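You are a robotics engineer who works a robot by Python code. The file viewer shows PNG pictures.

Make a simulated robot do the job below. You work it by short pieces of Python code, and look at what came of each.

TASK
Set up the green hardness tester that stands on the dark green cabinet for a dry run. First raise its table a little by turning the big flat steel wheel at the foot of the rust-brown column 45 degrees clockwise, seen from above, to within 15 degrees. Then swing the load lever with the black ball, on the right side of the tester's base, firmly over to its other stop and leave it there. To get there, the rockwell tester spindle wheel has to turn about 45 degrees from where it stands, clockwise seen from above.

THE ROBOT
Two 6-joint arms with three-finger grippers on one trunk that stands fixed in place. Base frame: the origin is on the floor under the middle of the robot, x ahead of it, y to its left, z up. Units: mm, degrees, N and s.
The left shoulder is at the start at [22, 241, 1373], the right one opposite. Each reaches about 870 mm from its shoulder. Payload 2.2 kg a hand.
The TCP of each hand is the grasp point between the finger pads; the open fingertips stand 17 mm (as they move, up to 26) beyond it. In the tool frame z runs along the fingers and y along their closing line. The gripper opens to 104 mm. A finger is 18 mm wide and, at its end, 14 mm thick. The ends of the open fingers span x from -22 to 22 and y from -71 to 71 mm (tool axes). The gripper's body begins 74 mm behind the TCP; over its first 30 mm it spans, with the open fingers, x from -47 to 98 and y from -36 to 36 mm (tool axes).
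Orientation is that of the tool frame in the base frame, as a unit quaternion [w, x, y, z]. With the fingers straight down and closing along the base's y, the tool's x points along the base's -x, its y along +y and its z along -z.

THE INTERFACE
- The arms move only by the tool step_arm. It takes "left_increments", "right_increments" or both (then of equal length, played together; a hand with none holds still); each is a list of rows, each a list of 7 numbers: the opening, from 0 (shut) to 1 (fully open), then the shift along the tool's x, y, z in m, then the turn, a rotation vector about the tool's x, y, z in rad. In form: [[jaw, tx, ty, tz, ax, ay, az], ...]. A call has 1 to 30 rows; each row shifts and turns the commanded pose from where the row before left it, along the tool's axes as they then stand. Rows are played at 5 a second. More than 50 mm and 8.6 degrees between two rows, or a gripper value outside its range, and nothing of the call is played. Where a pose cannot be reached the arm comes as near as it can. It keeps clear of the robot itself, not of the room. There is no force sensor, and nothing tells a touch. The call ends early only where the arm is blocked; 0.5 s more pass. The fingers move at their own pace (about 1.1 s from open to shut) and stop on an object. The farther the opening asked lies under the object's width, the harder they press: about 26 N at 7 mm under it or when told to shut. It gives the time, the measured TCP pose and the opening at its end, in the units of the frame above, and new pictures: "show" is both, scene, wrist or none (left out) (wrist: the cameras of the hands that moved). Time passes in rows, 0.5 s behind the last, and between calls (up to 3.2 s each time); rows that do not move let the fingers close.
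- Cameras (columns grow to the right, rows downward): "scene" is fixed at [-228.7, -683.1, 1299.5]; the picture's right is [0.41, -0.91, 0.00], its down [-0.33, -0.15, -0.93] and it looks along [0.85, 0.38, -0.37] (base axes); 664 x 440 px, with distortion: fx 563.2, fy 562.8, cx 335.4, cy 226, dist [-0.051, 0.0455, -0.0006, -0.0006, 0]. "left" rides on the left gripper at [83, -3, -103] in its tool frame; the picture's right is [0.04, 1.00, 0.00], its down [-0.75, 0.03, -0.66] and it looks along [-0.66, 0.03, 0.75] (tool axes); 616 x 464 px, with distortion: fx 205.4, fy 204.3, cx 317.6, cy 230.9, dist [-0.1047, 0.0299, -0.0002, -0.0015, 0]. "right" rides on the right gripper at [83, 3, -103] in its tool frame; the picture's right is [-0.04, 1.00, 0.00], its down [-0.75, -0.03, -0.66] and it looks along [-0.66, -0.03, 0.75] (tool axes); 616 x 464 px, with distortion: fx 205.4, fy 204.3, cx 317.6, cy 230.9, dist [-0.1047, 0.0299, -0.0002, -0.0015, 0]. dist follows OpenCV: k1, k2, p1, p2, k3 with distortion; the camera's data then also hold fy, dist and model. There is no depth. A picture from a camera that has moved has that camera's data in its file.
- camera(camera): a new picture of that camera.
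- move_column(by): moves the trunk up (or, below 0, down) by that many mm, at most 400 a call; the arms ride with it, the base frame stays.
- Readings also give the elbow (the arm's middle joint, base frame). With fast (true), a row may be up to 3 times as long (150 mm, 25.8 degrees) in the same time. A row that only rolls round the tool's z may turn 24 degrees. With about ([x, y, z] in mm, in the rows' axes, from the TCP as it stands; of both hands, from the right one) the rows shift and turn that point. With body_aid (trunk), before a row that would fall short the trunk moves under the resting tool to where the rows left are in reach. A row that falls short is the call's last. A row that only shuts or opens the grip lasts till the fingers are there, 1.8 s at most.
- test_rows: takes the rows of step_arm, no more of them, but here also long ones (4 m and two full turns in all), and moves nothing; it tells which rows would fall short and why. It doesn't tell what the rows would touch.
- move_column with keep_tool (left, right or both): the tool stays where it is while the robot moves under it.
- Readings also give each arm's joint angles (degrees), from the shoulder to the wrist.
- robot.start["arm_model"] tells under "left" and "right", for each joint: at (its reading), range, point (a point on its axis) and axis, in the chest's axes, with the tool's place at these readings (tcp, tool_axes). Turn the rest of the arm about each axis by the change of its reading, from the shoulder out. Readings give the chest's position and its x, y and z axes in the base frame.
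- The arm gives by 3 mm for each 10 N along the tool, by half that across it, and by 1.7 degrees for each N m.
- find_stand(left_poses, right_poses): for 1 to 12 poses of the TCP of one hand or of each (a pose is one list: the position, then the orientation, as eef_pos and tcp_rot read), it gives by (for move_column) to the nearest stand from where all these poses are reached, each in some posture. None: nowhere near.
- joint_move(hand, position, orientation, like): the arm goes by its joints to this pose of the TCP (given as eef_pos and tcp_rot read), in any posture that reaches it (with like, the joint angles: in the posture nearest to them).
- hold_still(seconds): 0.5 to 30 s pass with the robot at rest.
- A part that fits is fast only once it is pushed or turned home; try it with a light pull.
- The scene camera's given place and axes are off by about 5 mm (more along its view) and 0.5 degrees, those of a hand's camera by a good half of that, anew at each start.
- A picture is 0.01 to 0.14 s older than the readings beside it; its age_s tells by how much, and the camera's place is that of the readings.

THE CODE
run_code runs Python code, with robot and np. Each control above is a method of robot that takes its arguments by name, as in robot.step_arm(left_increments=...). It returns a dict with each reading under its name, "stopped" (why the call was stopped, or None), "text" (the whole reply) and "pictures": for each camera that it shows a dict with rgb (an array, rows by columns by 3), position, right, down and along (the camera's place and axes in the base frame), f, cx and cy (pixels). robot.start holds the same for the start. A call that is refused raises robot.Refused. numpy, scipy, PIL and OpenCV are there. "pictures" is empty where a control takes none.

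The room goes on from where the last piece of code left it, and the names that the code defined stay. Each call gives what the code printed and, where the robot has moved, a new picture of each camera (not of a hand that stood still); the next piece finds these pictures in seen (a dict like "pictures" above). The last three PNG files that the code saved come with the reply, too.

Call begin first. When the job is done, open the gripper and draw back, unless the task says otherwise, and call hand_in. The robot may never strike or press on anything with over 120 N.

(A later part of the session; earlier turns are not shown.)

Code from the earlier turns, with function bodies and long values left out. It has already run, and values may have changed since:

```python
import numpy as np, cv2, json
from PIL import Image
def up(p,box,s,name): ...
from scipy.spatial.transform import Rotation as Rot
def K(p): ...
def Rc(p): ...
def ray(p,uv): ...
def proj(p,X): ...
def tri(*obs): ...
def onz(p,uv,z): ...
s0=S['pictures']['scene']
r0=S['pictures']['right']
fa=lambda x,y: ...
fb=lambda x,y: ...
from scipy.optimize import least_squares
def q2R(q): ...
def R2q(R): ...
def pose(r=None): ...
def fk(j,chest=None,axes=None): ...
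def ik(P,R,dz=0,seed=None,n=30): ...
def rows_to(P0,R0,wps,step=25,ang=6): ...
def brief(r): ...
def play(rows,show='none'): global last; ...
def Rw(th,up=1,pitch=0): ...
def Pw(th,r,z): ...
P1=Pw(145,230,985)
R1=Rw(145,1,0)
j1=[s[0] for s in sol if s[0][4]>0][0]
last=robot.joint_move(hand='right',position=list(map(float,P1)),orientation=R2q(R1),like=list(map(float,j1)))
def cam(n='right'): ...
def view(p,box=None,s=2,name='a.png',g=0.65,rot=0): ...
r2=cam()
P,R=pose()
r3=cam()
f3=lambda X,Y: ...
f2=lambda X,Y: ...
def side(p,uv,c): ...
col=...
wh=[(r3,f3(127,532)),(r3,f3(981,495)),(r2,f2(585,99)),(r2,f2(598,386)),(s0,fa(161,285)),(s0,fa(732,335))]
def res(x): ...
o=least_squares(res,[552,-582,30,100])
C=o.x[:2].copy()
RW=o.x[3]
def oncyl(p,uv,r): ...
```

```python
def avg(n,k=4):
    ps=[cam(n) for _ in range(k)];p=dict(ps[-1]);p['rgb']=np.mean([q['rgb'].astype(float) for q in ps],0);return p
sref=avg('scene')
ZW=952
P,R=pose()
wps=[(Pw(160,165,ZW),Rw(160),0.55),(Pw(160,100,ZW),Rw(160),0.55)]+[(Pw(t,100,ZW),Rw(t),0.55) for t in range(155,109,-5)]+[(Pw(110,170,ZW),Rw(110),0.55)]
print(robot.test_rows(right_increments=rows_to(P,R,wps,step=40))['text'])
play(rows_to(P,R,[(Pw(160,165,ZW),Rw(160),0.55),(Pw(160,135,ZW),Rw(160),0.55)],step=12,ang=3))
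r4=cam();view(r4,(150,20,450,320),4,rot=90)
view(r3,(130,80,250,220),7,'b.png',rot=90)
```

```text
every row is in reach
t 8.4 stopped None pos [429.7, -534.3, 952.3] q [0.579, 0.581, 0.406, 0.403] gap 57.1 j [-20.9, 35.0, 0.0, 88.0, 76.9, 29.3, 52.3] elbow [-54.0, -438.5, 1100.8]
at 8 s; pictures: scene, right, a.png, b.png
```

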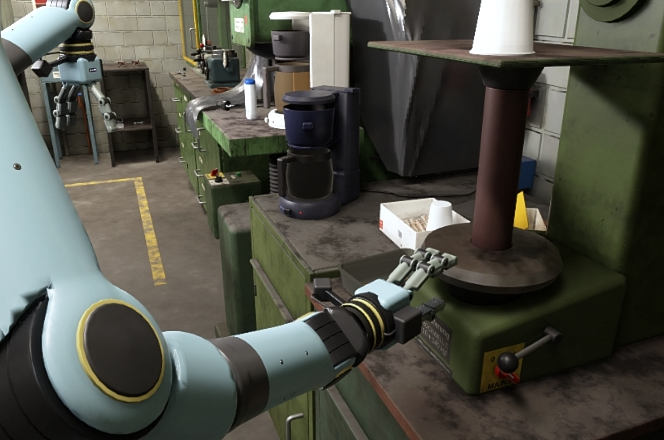

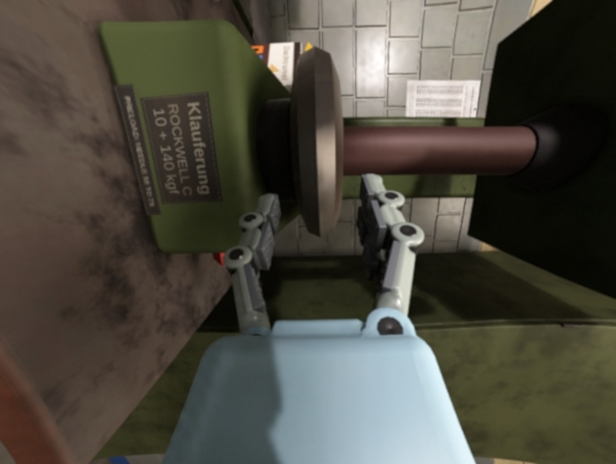

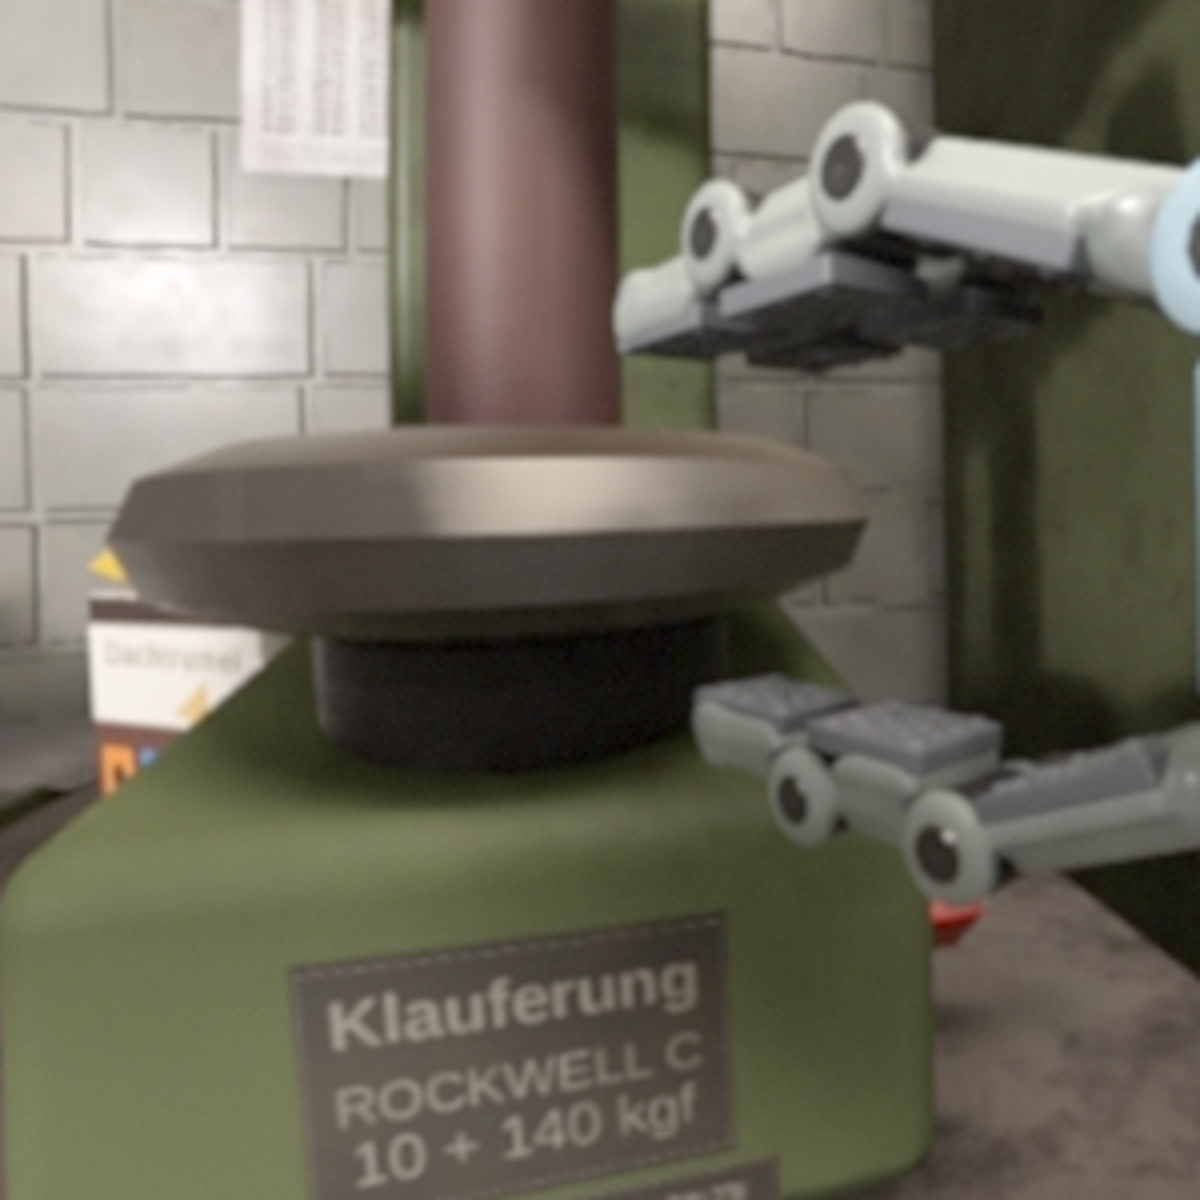

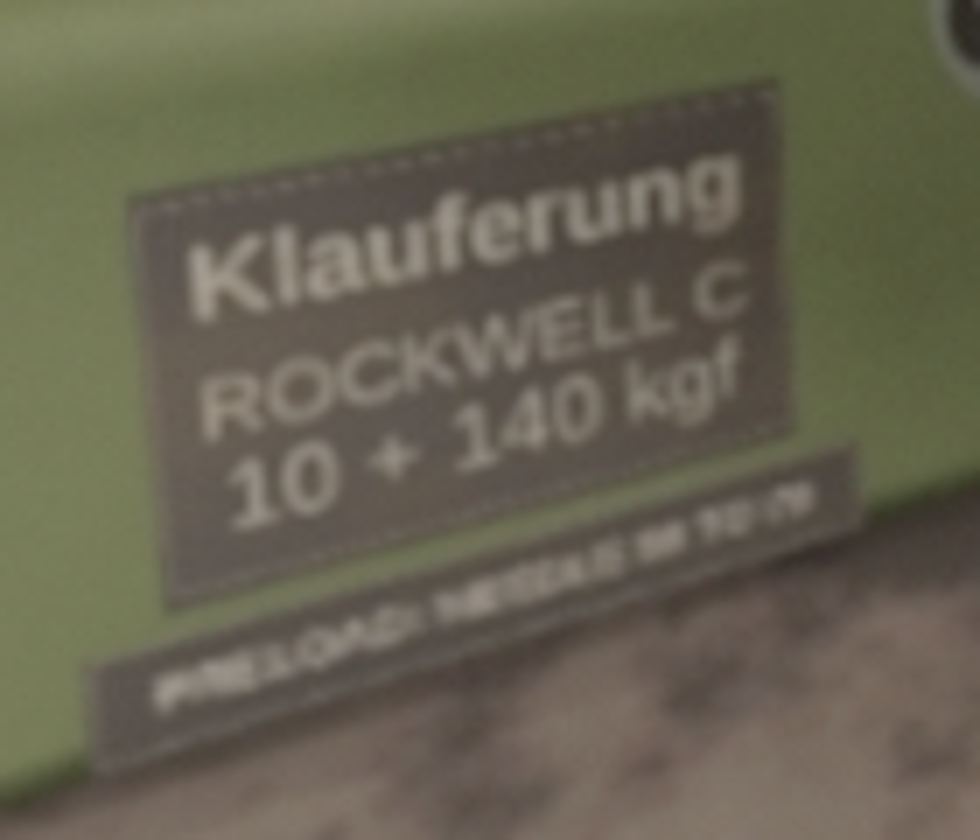

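```python
P,R=pose()
play(rows_to(P,R,[(Pw(160,102,ZW),Rw(160),0.55)],step=7))
r5=cam();view(r5,(200,80,440,320),4,rot=90)
s5=cam('scene');view(s5,(380,200,580,340),5,'b.png')
def polar(p,name=None):
    th=np.radians(np.arange(0,360,0.5));rr=np.arange(34,93,0.5)
    T,Rr=np.meshgrid(th,rr);Z=np.interp(Rr,[0,60,93],[978,978,966.3])
    X=np.stack([C[0]+Rr*np.cos(T),C[1]+Rr*np.sin(T),Z],-1).reshape(-1,3)
    uv=proj(p,X).reshape(*T.shape,2).astype(np.float32)
    return cv2.remap(p['rgb'].astype(np.float32),uv[...,0],uv[...,1],cv2.INTER_CUBIC)
def savep(ims,name):
    a=np.vstack(ims);a=np.clip((np.clip(a,0,255)/130.)**0.8*255,0,255).astype(np.uint8);Image.fromarray(a).resize((a.shape[1]*2,a.shape[0]*2),Image.BICUBIC).save(name)
savep([polar(sref),polar(s5)],'c.png')
```

```text
t 9.7 stopped None pos [457.1, -547.8, 950.0] q [0.578, 0.578, 0.409, 0.405] gap 56.7 j [-15.1, 34.4, 0.0, 82.2, 71.7, 26.2, 57.0] elbow [-24.6, -435.0, 1091.4]
at 10 s; pictures: scene, right, a.png, b.png, c.png
```

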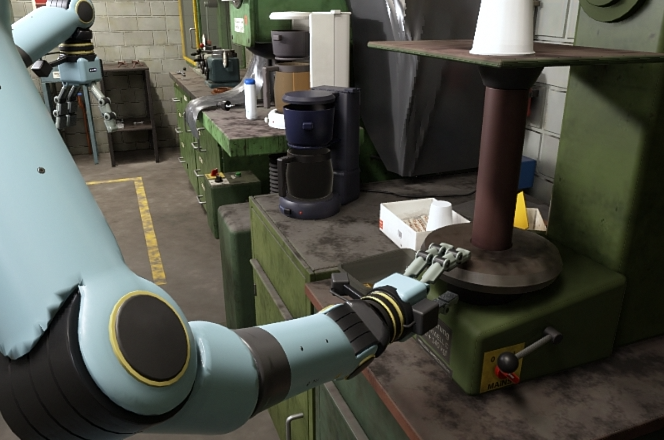

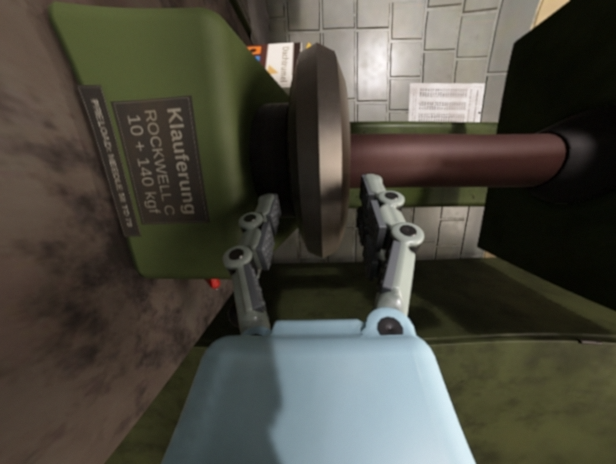

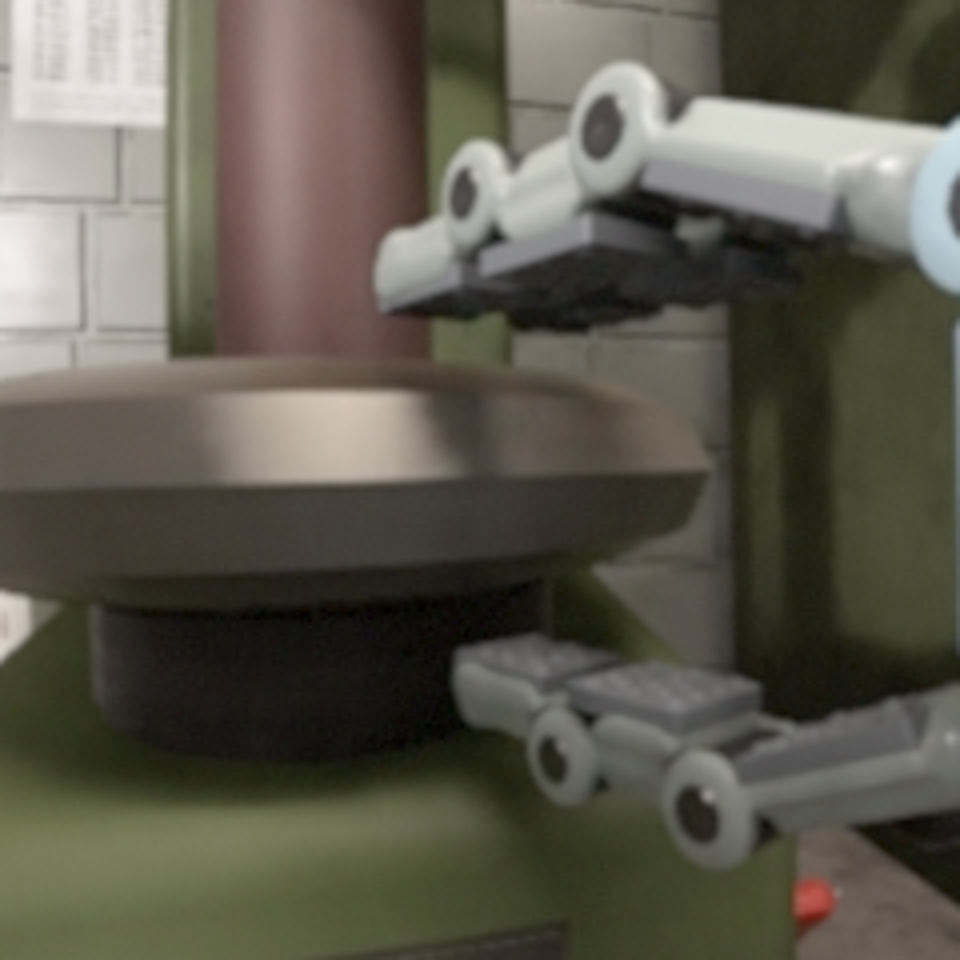

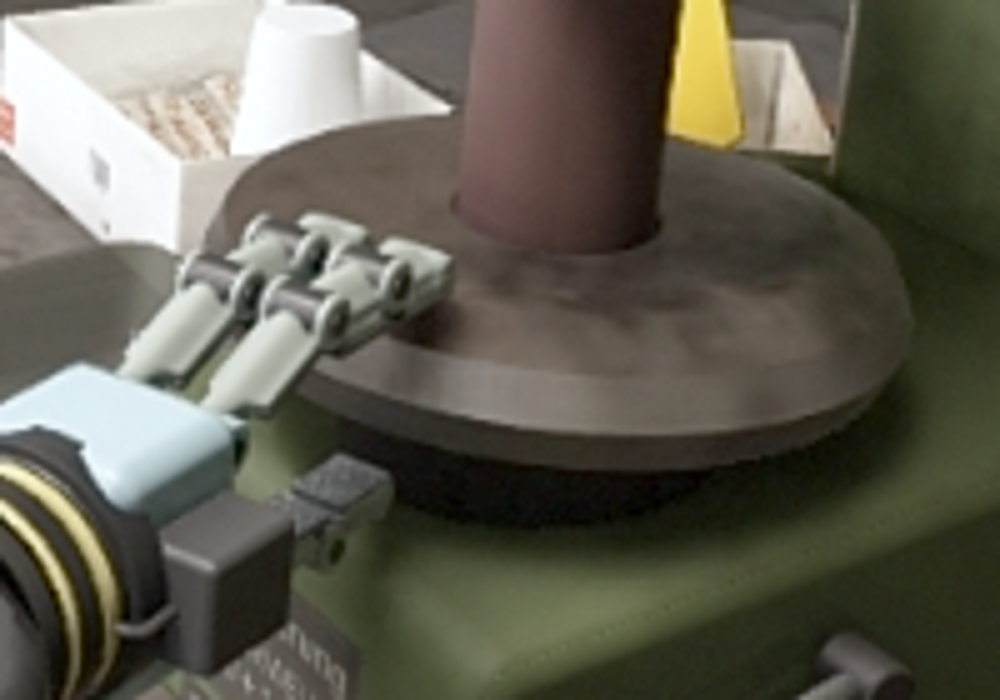

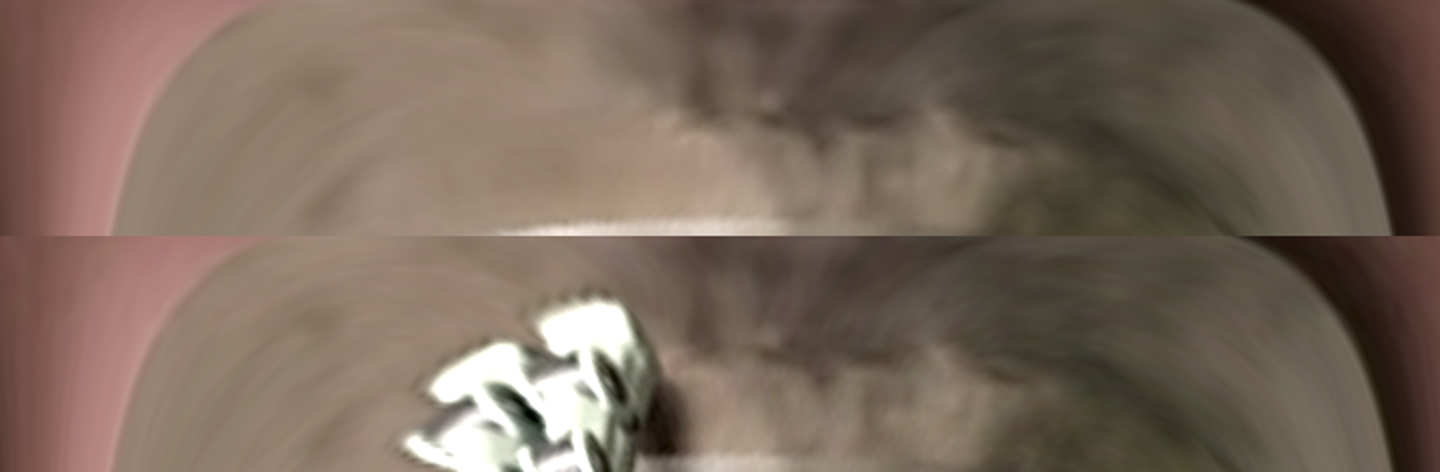

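```python
P,R=pose();CMD=[P+[0,0,1.0],R]
def go(wps,step=10,ang=3,extra=None):
    rows=rows_to(CMD[0],CMD[1],wps,step,ang)
    if extra: rows+=extra
    r=play(rows);CMD[0]=np.array(wps[-1][0],float);CMD[1]=wps[-1][1]
    P,R=pose();print('  err',(P-CMD[0]).round(1),np.degrees(Rot.from_matrix(R@CMD[1].T).as_rotvec()).round(1))
    return r
def jaw(j,n=1):
    play([[float(j),0,0,0,0,0,0]]*n);P,R=pose();print('  err',(P-CMD[0]).round(1),np.degrees(Rot.from_matrix(R@CMD[1].T).as_rotvec()).round(1))
go([(Pw(160,99,ZW),Rw(160),0.55)],step=3)
jaw(0.4);jaw(0,2)
r6=cam();view(r6,(200,80,440,320),4,rot=90)
s6=cam('scene');view(s6,(380,200,580,340),5,'b.png')
```

```text
t 10.5 stopped None pos [462.9, -548.1, 951.8] q [0.58, 0.58, 0.403, 0.406] gap 56.7 j [-14.0, 33.8, 0.0, 81.6, 71.8, 26.2, 56.7] elbow [-19.7, -430.2, 1089.7]
  err [ 1.  -0.1 -0.2] [ 0.1 -0.2 -0.2]
t 11.3 stopped None pos [462.9, -546.7, 950.7] q [0.58, 0.58, 0.403, 0.406] gap 42.0 j [-14.0, 33.8, 0.0, 81.7, 71.9, 26.1, 56.5] elbow [-19.7, -430.2, 1089.7]
  err [ 1.   1.3 -1.3] [ 0.1 -0.2 -0.2]
t 12.0 stopped None pos [463.1, -548.2, 951.0] q [0.581, 0.58, 0.403, 0.406] gap 40.6 j [-14.0, 33.8, 0.0, 81.7, 71.9, 26.1, 56.4] elbow [-19.7, -430.2, 1089.7]
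  err [ 1.2 -0.2 -1. ] [ 0.1 -0.2 -0.3]
at 12 s; pictures: scene, right, a.png, b.png
```

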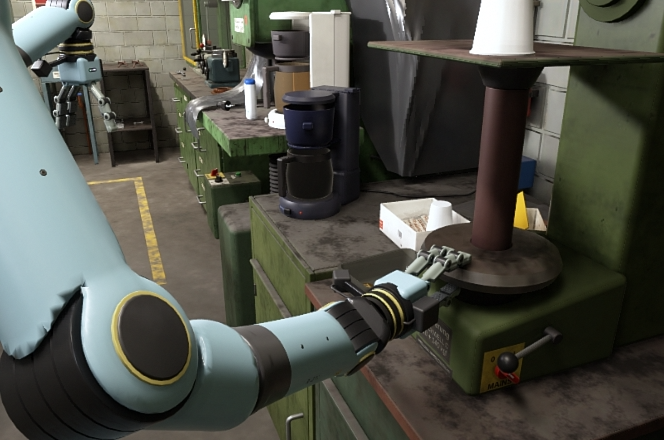

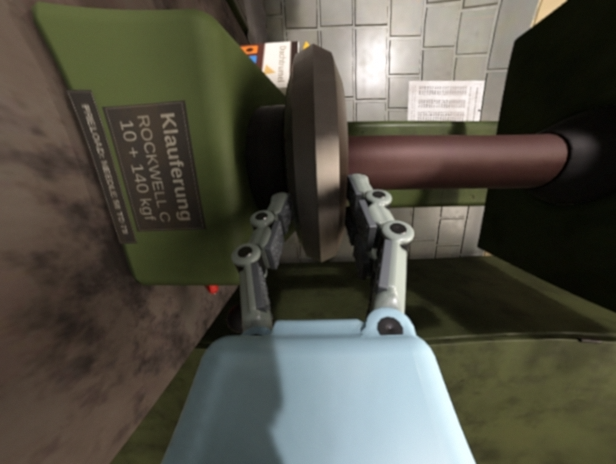

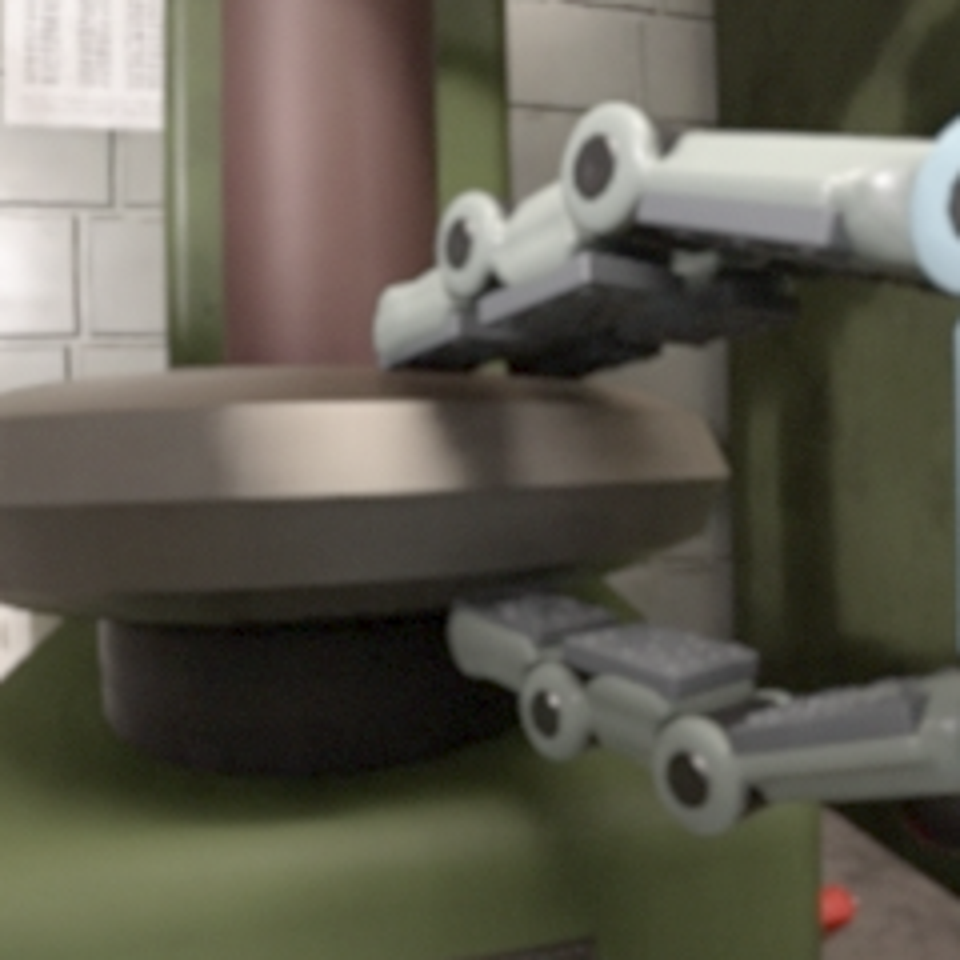

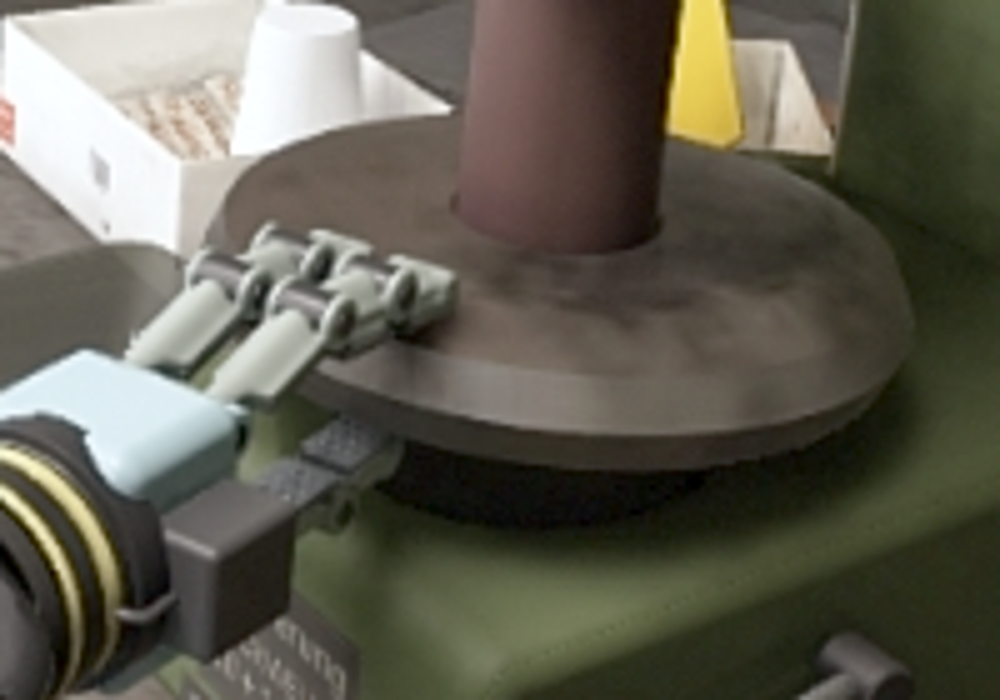

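```python
go([(Pw(t,99,ZW),Rw(t),0) for t in np.arange(158.5,144.9,-1.5)],step=10,ang=3)
s7=avg('scene',3);r7=cam()
def hp(p):
    g=np.log(polar(p).mean(2).clip(3,None));return cv2.GaussianBlur(g,(0,0),1.5)-cv2.GaussianBlur(g,(0,0),10)
def shift(pa,pb,a0=195,a1=260,rng=(-15,70)):
    A=hp(pa)[15:100];B=hp(pb)[15:100];out=[]
    for d in np.arange(rng[0],rng[1],0.5):
        a=A[:,int(a0*2):int(a1*2)];b=B[:,int((a0-d)*2):int((a0-d)*2)+a.shape[1]]
        out.append((float(np.corrcoef(a.ravel(),b.ravel())[0,1]),float(d)))
    out.sort(reverse=True);return out[:3]
print(shift(sref,s7))
savep([polar(sref),polar(s7)],'c.png');view(s7,(380,200,580,340),5,'b.png')
```

```text
t 14.3 stopped None pos [474.7, -527.8, 951.7] q [0.627, 0.627, 0.328, 0.327] gap 40.1 j [-8.9, 23.9, 0.0, 84.3, 92.8, 35.3, 25.9] elbow [0.4, -381.9, 1061.0]
  err [ 0.8 -2.8 -0.3] [-0.   0.1  0.2]
[(0.8256267489229573, 13.0), (0.8238357314681454, 12.5), (0.8116326982017639, 13.5)]
at 14 s; pictures: scene, right, c.png, b.png
```

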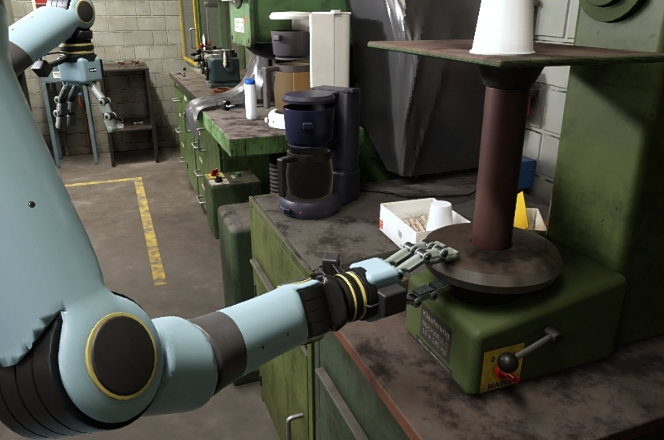

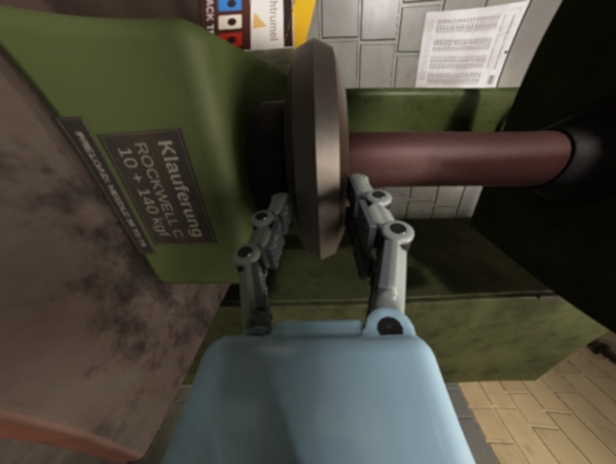

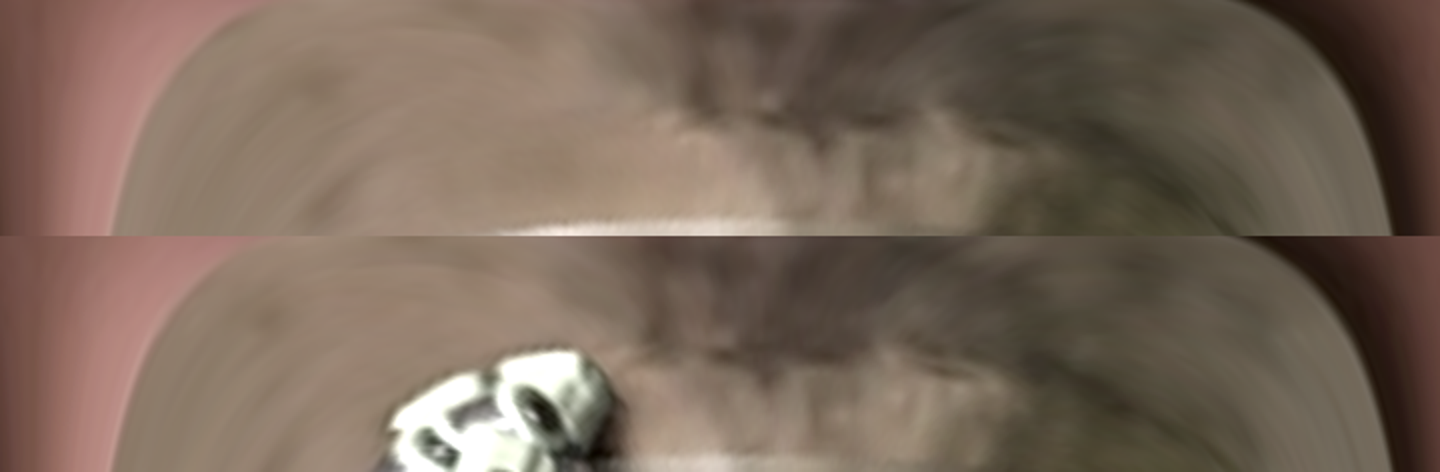

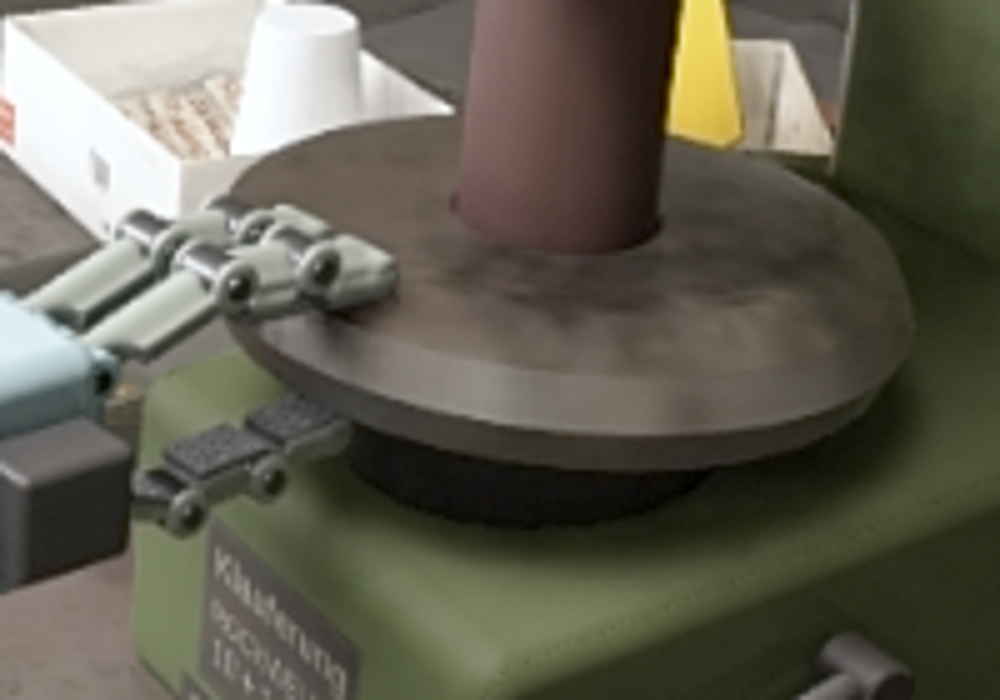

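```python
go([(Pw(t,99,ZW),Rw(t),0) for t in np.linspace(145,113,21)[1:]],step=10,ang=3)
s8=avg('scene',3)
print(shift(sref,s8),shift(s7,s8,185,250))
savep([polar(sref),polar(s8)],'c.png');view(s8,(380,200,580,340),5,'b.png')
```

```text
t 18.7 stopped None pos [517.6, -491.3, 952.5] q [0.693, 0.693, 0.14, 0.139] gap 40.1 j [13.9, 6.2, 0.0, 64.3, 90.3, 65.0, 13.5] elbow [129.6, -279.4, 1049.1]
  err [ 1.3 -0.6  0.5] [-0.   0.1 -0.2]
[(0.4667359209619091, 45.0), (0.4652150767441765, 45.5), (0.46347300537567554, 44.5)] [(0.660190778645732, 30.5), (0.6595361009221813, 30.0), (0.6550615771860581, 31.0)]
at 19 s; pictures: scene, right, c.png, b.png
```

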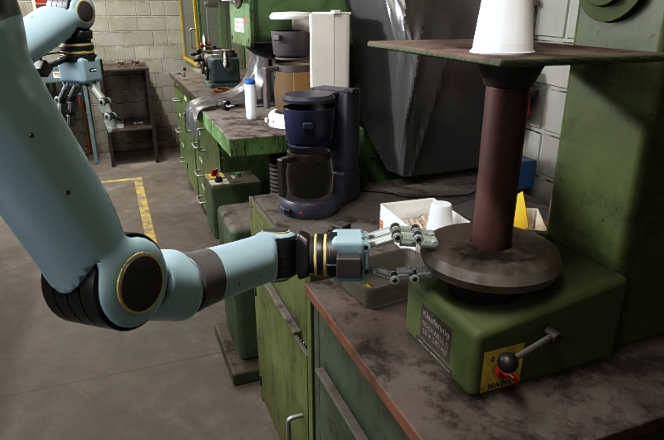

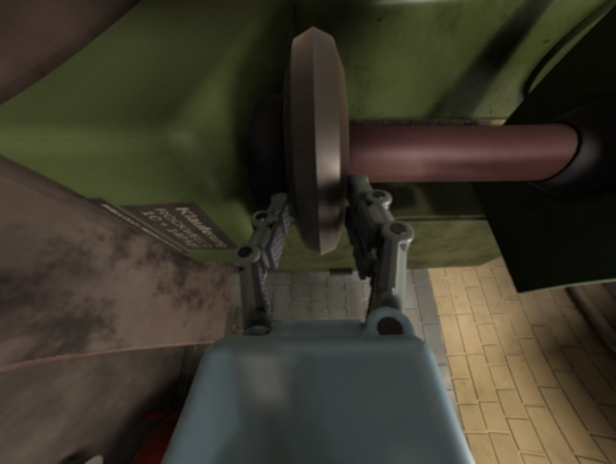

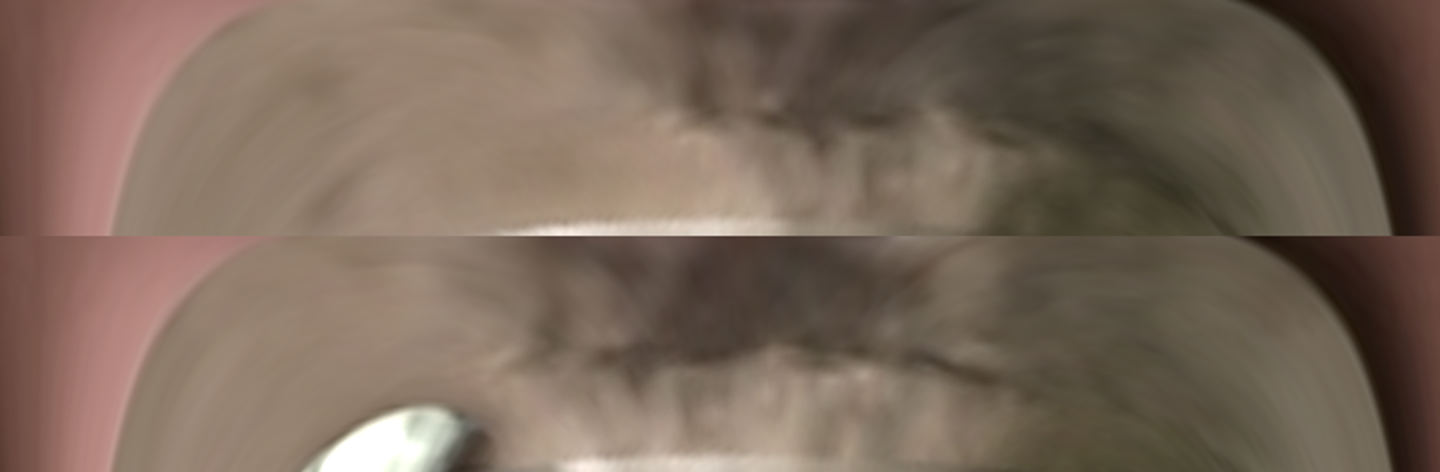

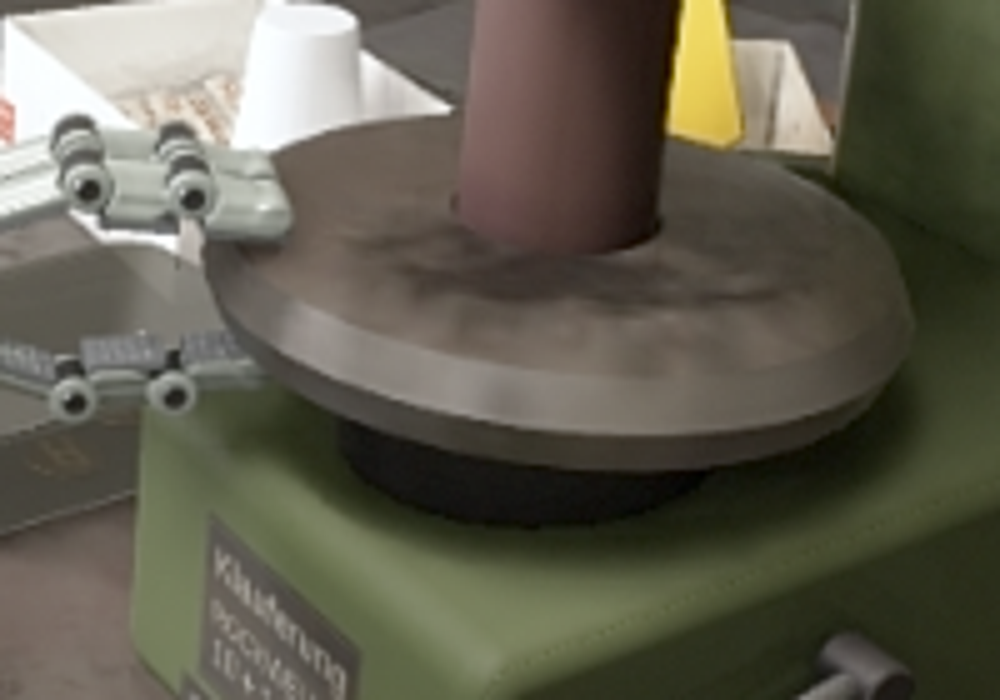

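```python
jaw(0.56,2)
go([(Pw(113,165,ZW),Rw(113),0.56)],step=10)
s9=avg('scene',3);print(shift(sref,s9),shift(s8,s9,170,250))
u=np.array([0.68,0.733,0]);u/=np.linalg.norm(u);w=np.array([u[1],-u[0],0]);ez=np.array([0,0,1.])
C3=np.array([C[0],C[1],0])
def T(a,b,z): return C3+a*w+b*u+z*ez   # a: depth, b: to the tester's left
def Tinv(P): P=np.array(P);return np.array([(P-C3)@w,(P-C3)@u,P[2]])
B0=np.array([412,-638,874.]);print(Tinv(B0),Tinv([495.917,-692.95,877.516]),Tinv([503.715,-676.795,878.657]),Tinv([442.144,-649.061,829.373]),Tinv([436.378,-591.806,793.935]))
def Rl(pitch,yaw=0,ys=1,roll=0):
    # fingers point into depth, pitched down; yaw>0: pointing toward tester (hand outside); ys=1: tool y toward tester's left (thumb outside)
    h=np.cos(np.radians(yaw))*w+np.sin(np.radians(yaw))*u;l=np.cross(ez,h)
    z=np.cos(np.radians(pitch))*h-np.sin(np.radians(pitch))*ez;y=ys*l;x=np.cross(y,z)
    return np.array([x,y,z]).T@Rot.from_euler('z',roll,degrees=True).as_matrix()
print(Rl(0,0,1),Rl(0,0,-1))
for dz in (0,-120,-240):
  for ys in (1,-1):
    for ang,pit in ((0,20),(45,30),(90,35),(135,45)):
        Pb=T(30-100*np.cos(np.radians(ang)),-138,876+100*np.sin(np.radians(ang)))
        print(dz,ys,ang,pit,[(np.round(a).tolist(),np.round(c).tolist()) for a,b,c in ik(Pb,Rl(pit,15,ys),dz,n=8)])
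```

```text
t 20.3 stopped None pos [516.2, -490.3, 953.5] q [0.692, 0.694, 0.137, 0.143] gap 58.1 j [13.9, 6.0, 0.0, 64.4, 90.3, 65.2, 13.8] elbow [129.8, -275.4, 1047.9]
  err [-0.1  0.4  1.5] [ 0.3 -0.4 -0.2]
t 22.2 stopped None pos [489.6, -428.3, 954.7] q [0.692, 0.695, 0.137, 0.142] gap 58.1 j [8.4, -0.9, 0.0, 72.5, 85.2, 67.8, 10.9] elbow [100.4, -238.8, 1040.4]
  err [-0.9  1.6  2.7] [ 0.3 -0.3 -0.3]
[(0.476418818120171, 45.5), (0.47521661846321395, 45.0), (0.47201303641399583, 46.0)] [(0.9937224452104217, 0.0), (0.9923261512716272, 0.5), (0.98221231170684, -0.5)]
[ -66.595 -138.4    874.   ] [  32.298 -121.612  877.516] [  27.027 -104.465  878.657] [ -36.973 -126.008  829.373] [-80.14  -87.955 793.935]
[[ 0.     0.68   0.733]
 [ 0.     0.733 -0.68 ]
 [-1.     0.     0.   ]] [[ 0.    -0.68   0.733]
 [ 0.    -0.733 -0.68 ]
 [ 1.     0.     0.   ]]
0 1 0 20 [([-17.0, 41.0, 0.0, 75.0, 110.0, 17.0, -58.0], [-26.0, -468.0, 1118.0])]
0 1 45 30 [([-21.0, 57.0, 0.0, 87.0, -8.0, -24.0, 78.0], [-16.0, -530.0, 1189.0])]
0 1 90 35 [([-4.0, 57.0, 0.0, 75.0, 30.0, -26.0, 35.0], [37.0, -528.0, 1183.0]), ([-4.0, 57.0, 0.0, 75.0, -150.0, 26.0, -145.0], [38.0, -528.0, 1183.0])]
0 1 135 45 [([29.0, 46.0, 0.0, 38.0, -131.0, 35.0, 167.0], [163.0, -488.0, 1179.0]), ([29.0, 46.0, 0.0, 38.0, 49.0, -35.0, -13.0], [163.0, -488.0, 1179.0])]
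0 -1 0 20 [([-17.0, 41.0, 0.0, 75.0, -70.0, -17.0, -58.0], [-26.0, -468.0, 1118.0]), ([-17.0, 41.0, 0.0, 75.0, 110.0, 17.0, 122.0], [-26.0, -468.0, 1118.0])]
0 -1 45 30 []
0 -1 90 35 [([-4.0, 57.0, 0.0, 75.0, -150.0, 26.0, 35.0], [38.0, -528.0, 1183.0])]
0 -1 135 45 [([29.0, 46.0, 0.0, 38.0, -131.0, 35.0, -13.0], [163.0, -488.0, 1179.0]), ([29.0, 46.0, 0.0, 38.0, 49.0, -35.0, 167.0], [163.0, -488.0, 1179.0])]
-120 1 0 20 [([-35.0, 67.0, 0.0, 98.0, 142.0, 35.0, -64.0], [-31.0, -557.0, 1126.0])]
-120 1 45 30 []
-120 1 90 35 []
-120 1 135 45 [([23.0, 56.0, 0.0, 60.0, 47.0, -50.0, 4.0], [124.0, -527.0, 1090.0])]
-120 -1 0 20 [([-35.0, 67.0, 0.0, 98.0, -38.0, -35.0, -63.0], [-30.0, -557.0, 1126.0]), ([-35.0, 67.0, 0.0, 98.0, 142.0, 35.0, 117.0], [-30.0, -557.0, 1126.0])]
-120 -1 45 30 []
-120 -1 90 35 []
-120 -1 135 45 [([23.0, 56.0, 0.0, 60.0, -133.0, 50.0, 4.0], [124.0, -527.0, 1090.0])]
-240 1 0 20 []
-240 1 45 30 []
-240 1 90 35 []
-240 1 135 45 [([30.0, 63.0, 0.0, 68.0, 49.0, -63.0, 7.0], [125.0, -548.0, 1015.0]), ([30.0, 64.0, 0.0, 68.0, -131.0, 63.0, -172.0], [124.0, -549.0, 1015.0])]
-240 -1 0 20 []
-240 -1 45 30 []
-240 -1 90 35 []
-240 -1 135 45 [([30.0, 63.0, 0.0, 68.0, -131.0, 63.0, 7.0], [125.0, -548.0, 1015.0]), ([-40.0, 117.0, 0.0, 68.0, -62.0, 17.0, 15.0], [146.0, -548.0, 1230.0])]
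at 22 s; pictures: scene, right
```

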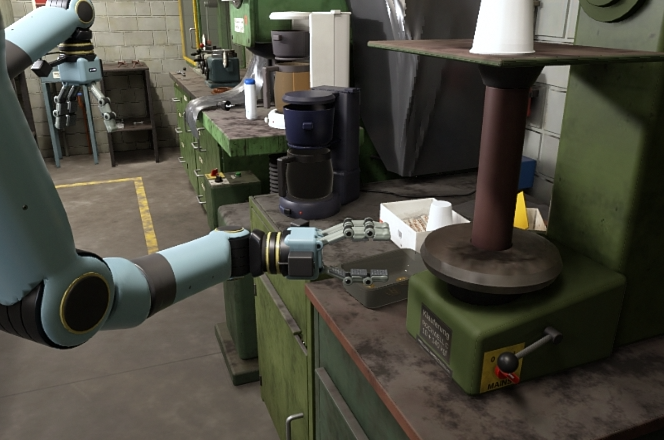

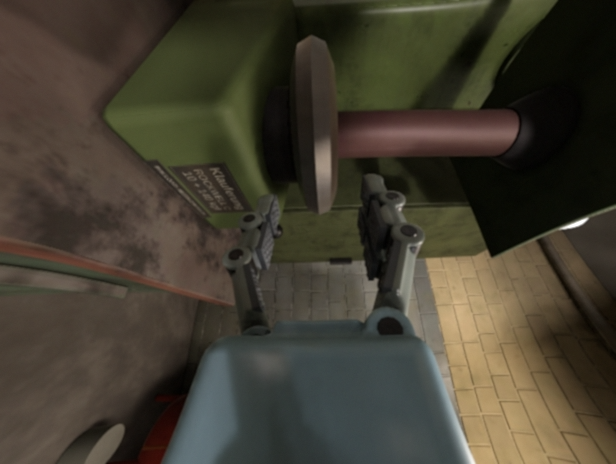

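```python
def Ball(ang): return T(30-98*np.cos(np.radians(ang)),-138,876+98*np.sin(np.radians(ang)))
def path(dz,yaw,pf,angs=range(0,151,15)):
    R=Rl(pf(0),yaw,-1);P=Ball(0)-10*R[:,2]
    for s in ik(P,R,dz,n=14):
        j=s[0];out=[]
        for a in angs:
            R=Rl(pf(a),yaw,-1);P=Ball(a)-10*R[:,2]
            j,c,e=ik(P,R,dz,seed=j)[0];out.append((a,c,j.round().astype(int).tolist(),e.round().astype(int).tolist()))
        print('dz',dz,'yaw',yaw,'p0',pf(0))
        for o in out[::2]: print('   ',o)
for dz in (0,100):
    path(dz,10,lambda a:10)
path(0,10,lambda a:40)
path(0,10,lambda a:10+a*0.1)
```

```text
dz 0 yaw 10 p0 10
    (0, np.float64(0.0), [-15, 35, 0, 71, -93, -28, -39], [-23, -441, 1096])
    (30, np.float64(0.0), [-19, 42, 0, 80, -74, -29, -53], [-33, -471, 1123])
    (60, np.float64(0.0), [-16, 47, 0, 81, -64, -28, -59], [-16, -492, 1140])
    (90, np.float64(0.0), [-7, 47, 0, 72, -64, -21, -60], [21, -492, 1137])
    (120, np.float64(0.0), [7, 43, 0, 54, -96, -12, -36], [81, -474, 1126])
    (150, np.float64(12.39), [29, 37, 0, 19, -164, -21, 19], [179, -450, 1148])
dz 0 yaw 10 p0 10
    (0, np.float64(0.0), [-15, 35, 0, 71, 87, 28, 141], [-23, -441, 1096])
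    (30, np.float64(0.0), [-19, 42, 0, 80, 106, 29, 127], [-33, -471, 1123])
    (60, np.float64(0.0), [-16, 47, 0, 81, 116, 28, 121], [-16, -492, 1140])
    (90, np.float64(0.0), [-7, 47, 0, 72, 115, 21, 120], [21, -492, 1137])
    (120, np.float64(0.0), [7, 43, 0, 54, 84, 12, 144], [81, -474, 1126])
    (150, np.float64(149.06), [21, 38, 0, 33, 47, 13, 172], [147, -452, 1131])
dz 100 yaw 10 p0 10
    (0, np.float64(0.0), [7, 26, 0, 26, -144, -39, 3], [85, -390, 1169])
    (30, np.float64(0.0), [-4, 30, 0, 51, -122, -29, -15], [28, -414, 1175])
    (60, np.float64(0.0), [-3, 34, 0, 54, -114, -24, -21], [35, -434, 1188])
    (90, np.float64(0.0), [7, 35, 0, 42, -130, -22, -7], [86, -438, 1198])
    (120, np.float64(126.46), [29, 34, 0, 11, -164, -29, 18], [183, -432, 1236])
    (150, np.float64(1818.99), [30, 34, 0, 11, -164, -22, 17], [190, -432, 1241])
dz 0 yaw 10 p0 40
    (0, np.float64(0.0), [-17, 49, 0, 85, 5, -31, -119], [-18, -501, 1151])
    (30, np.float64(0.0), [-20, 58, 0, 91, 10, -35, -114], [-14, -533, 1193])
    (60, np.float64(0.0), [-16, 62, 0, 89, 19, -36, -121], [6, -544, 1209])
    (90, np.float64(0.0), [-3, 58, 0, 78, 29, -36, -140], [40, -531, 1187])
    (120, np.float64(0.0), [12, 50, 0, 61, 35, -34, -161], [96, -505, 1164])
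    (150, np.float64(73.57), [25, 43, 0, 41, 32, -27, -172], [155, -477, 1160])
dz 0 yaw 10 p0 10.0
    (0, np.float64(0.0), [-15, 35, 0, 71, -93, -28, -39], [-23, -441, 1096])
    (30, np.float64(0.0), [-20, 44, 0, 83, -65, -28, -60], [-35, -479, 1130])
    (60, np.float64(0.0), [-18, 50, 0, 84, -45, -27, -74], [-17, -506, 1156])
    (90, np.float64(0.0), [-8, 51, 0, 77, -28, -21, -92], [19, -509, 1156])
    (120, np.float64(0.0), [6, 47, 0, 61, -4, -13, -123], [74, -492, 1143])
    (150, np.float64(14.87), [22, 41, 0, 38, 32, -6, -172], [144, -469, 1145])
dz 0 yaw 10 p0 10.0
    (0, np.float64(0.0), [-15, 35, 0, 71, 87, 28, 141], [-23, -441, 1096])
    (30, np.float64(0.0), [-20, 44, 0, 82, 115, 28, 120], [-35, -479, 1130])
    (60, np.float64(0.0), [-18, 50, 0, 84, 135, 27, 106], [-17, -506, 1156])
    (90, np.float64(0.0), [-8, 51, 0, 77, 152, 21, 88], [19, -509, 1156])
    (120, np.float64(22.08), [6, 46, 0, 60, 164, 12, 68], [73, -489, 1140])
    (150, np.float64(98.26), [23, 40, 0, 34, 164, 0, 55], [153, -462, 1143])
at 22 s; pictures: none, as the robot has not moved
```

```python
RL=Rl(12,10,-1)
Pv=B0-110*RL[:,2]+[0,0,40]
wps=[(Pw(120,200,975),Rw(120),0.56),(Pw(145,215,975),Rw(145),0.56),(Pw(165,230,965),Rl(6,12,-1,roll=-60),0.56),(Pv,RL,0.56)]
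print(np.round(Rl(0,0,-1,roll=-90),2),np.round(Rw(137),2))
rows=rows_to(CMD[0],CMD[1],wps,25,7);print(len(rows))
j=np.array(last['right_joint angles']);P,R=CMD[0].copy(),CMD[1].copy()
for i,r in enumerate(rows):
    P=P+R@np.array(r[1:4])*1000;R=R@Rot.from_rotvec(r[4:]).as_matrix()
    j,c,e=ik(P,R,seed=j)[0]
    if i%2==0 or i==len(rows)-1: print(i,Tinv(P).round(),c,j.round(),e.round())
print(robot.test_rows(right_increments=rows_to(CMD[0],CMD[1],wps,60,20))['text'])
```

```text
[[ 0.68 -0.    0.73]
 [ 0.73 -0.   -0.68]
 [ 0.    1.    0.  ]] [[ 0.68  0.    0.73]
 [ 0.73  0.   -0.68]
 [ 0.    1.    0.  ]]
20
0 [-171.   63.  964.] 0.0 [ 3. -2.  0. 81. 85. 64.  8.] [  67. -232. 1032.]
2 [-197.   37.  975.] 0.0 [-9.  1.  0. 95. 88. 54.  6.] [  -3. -250. 1030.]
4 [-208.   -7.  975.] 0.0 [-21.  12.   0. 103.  93.  45.  12.] [ -71. -315. 1050.]
6 [-211.  -45.  973.] 0.0 [-29.  23.   0. 106.  97.  42.  25.] [-105. -374. 1082.]
8 [-207.  -76.  969.] 0.0 [-33.  30.   0. 107. 102.  43.  41.] [-117. -414. 1109.]
10 [-203. -107.  965.] 0.0 [-38.  38.   0. 107. 104.  45.  59.] [-123. -453. 1143.]
12 [-197. -118.  959.] 0.0 [-38.  39.   0. 106. 106.  45.  74.] [-120. -459. 1147.]
14 [-190. -130.  952.] 0.0 [-38.  41.   0. 104. 108.  45.  88.] [-117. -466. 1152.]
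16 [-183. -141.  946.] 0.0 [-39.  43.   0. 103. 110.  44. 102.] [-114. -474. 1159.]
18 [-176. -152.  940.] 0.0 [-39.  45.   0. 101. 112.  44. 117.] [-110. -482. 1166.]
19 [-173. -157.  937.] 0.0 [-39.  46.   0. 100. 112.  43. 125.] [-109. -486. 1169.]
every row is in reach
at 22 s; pictures: scene
```

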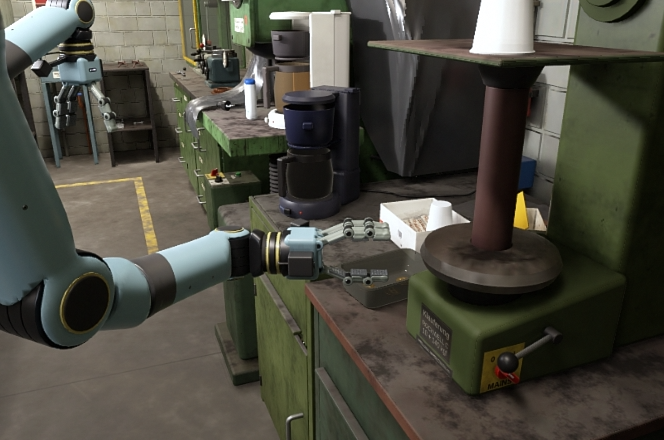

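```python
go(wps,step=22,ang=6)
r10=avg('right',3);view(r10,None,2,rot=0);view(r10,(230,60,410,240),6,'b.png',g=0.55)
```

```text
t 27.7 stopped None pos [321.7, -580.4, 936.8] q [0.175, 0.743, -0.224, 0.606] gap 58.1 j [-39.4, 45.4, 0.0, 100.3, 111.7, 43.3, 125.7] elbow [-108.0, -484.1, 1166.0]
  err [ 0.1 -0.8 -0.1] [ 0.4 -0.5 -0.2]
at 28 s; pictures: scene, right, a.png, b.png
```

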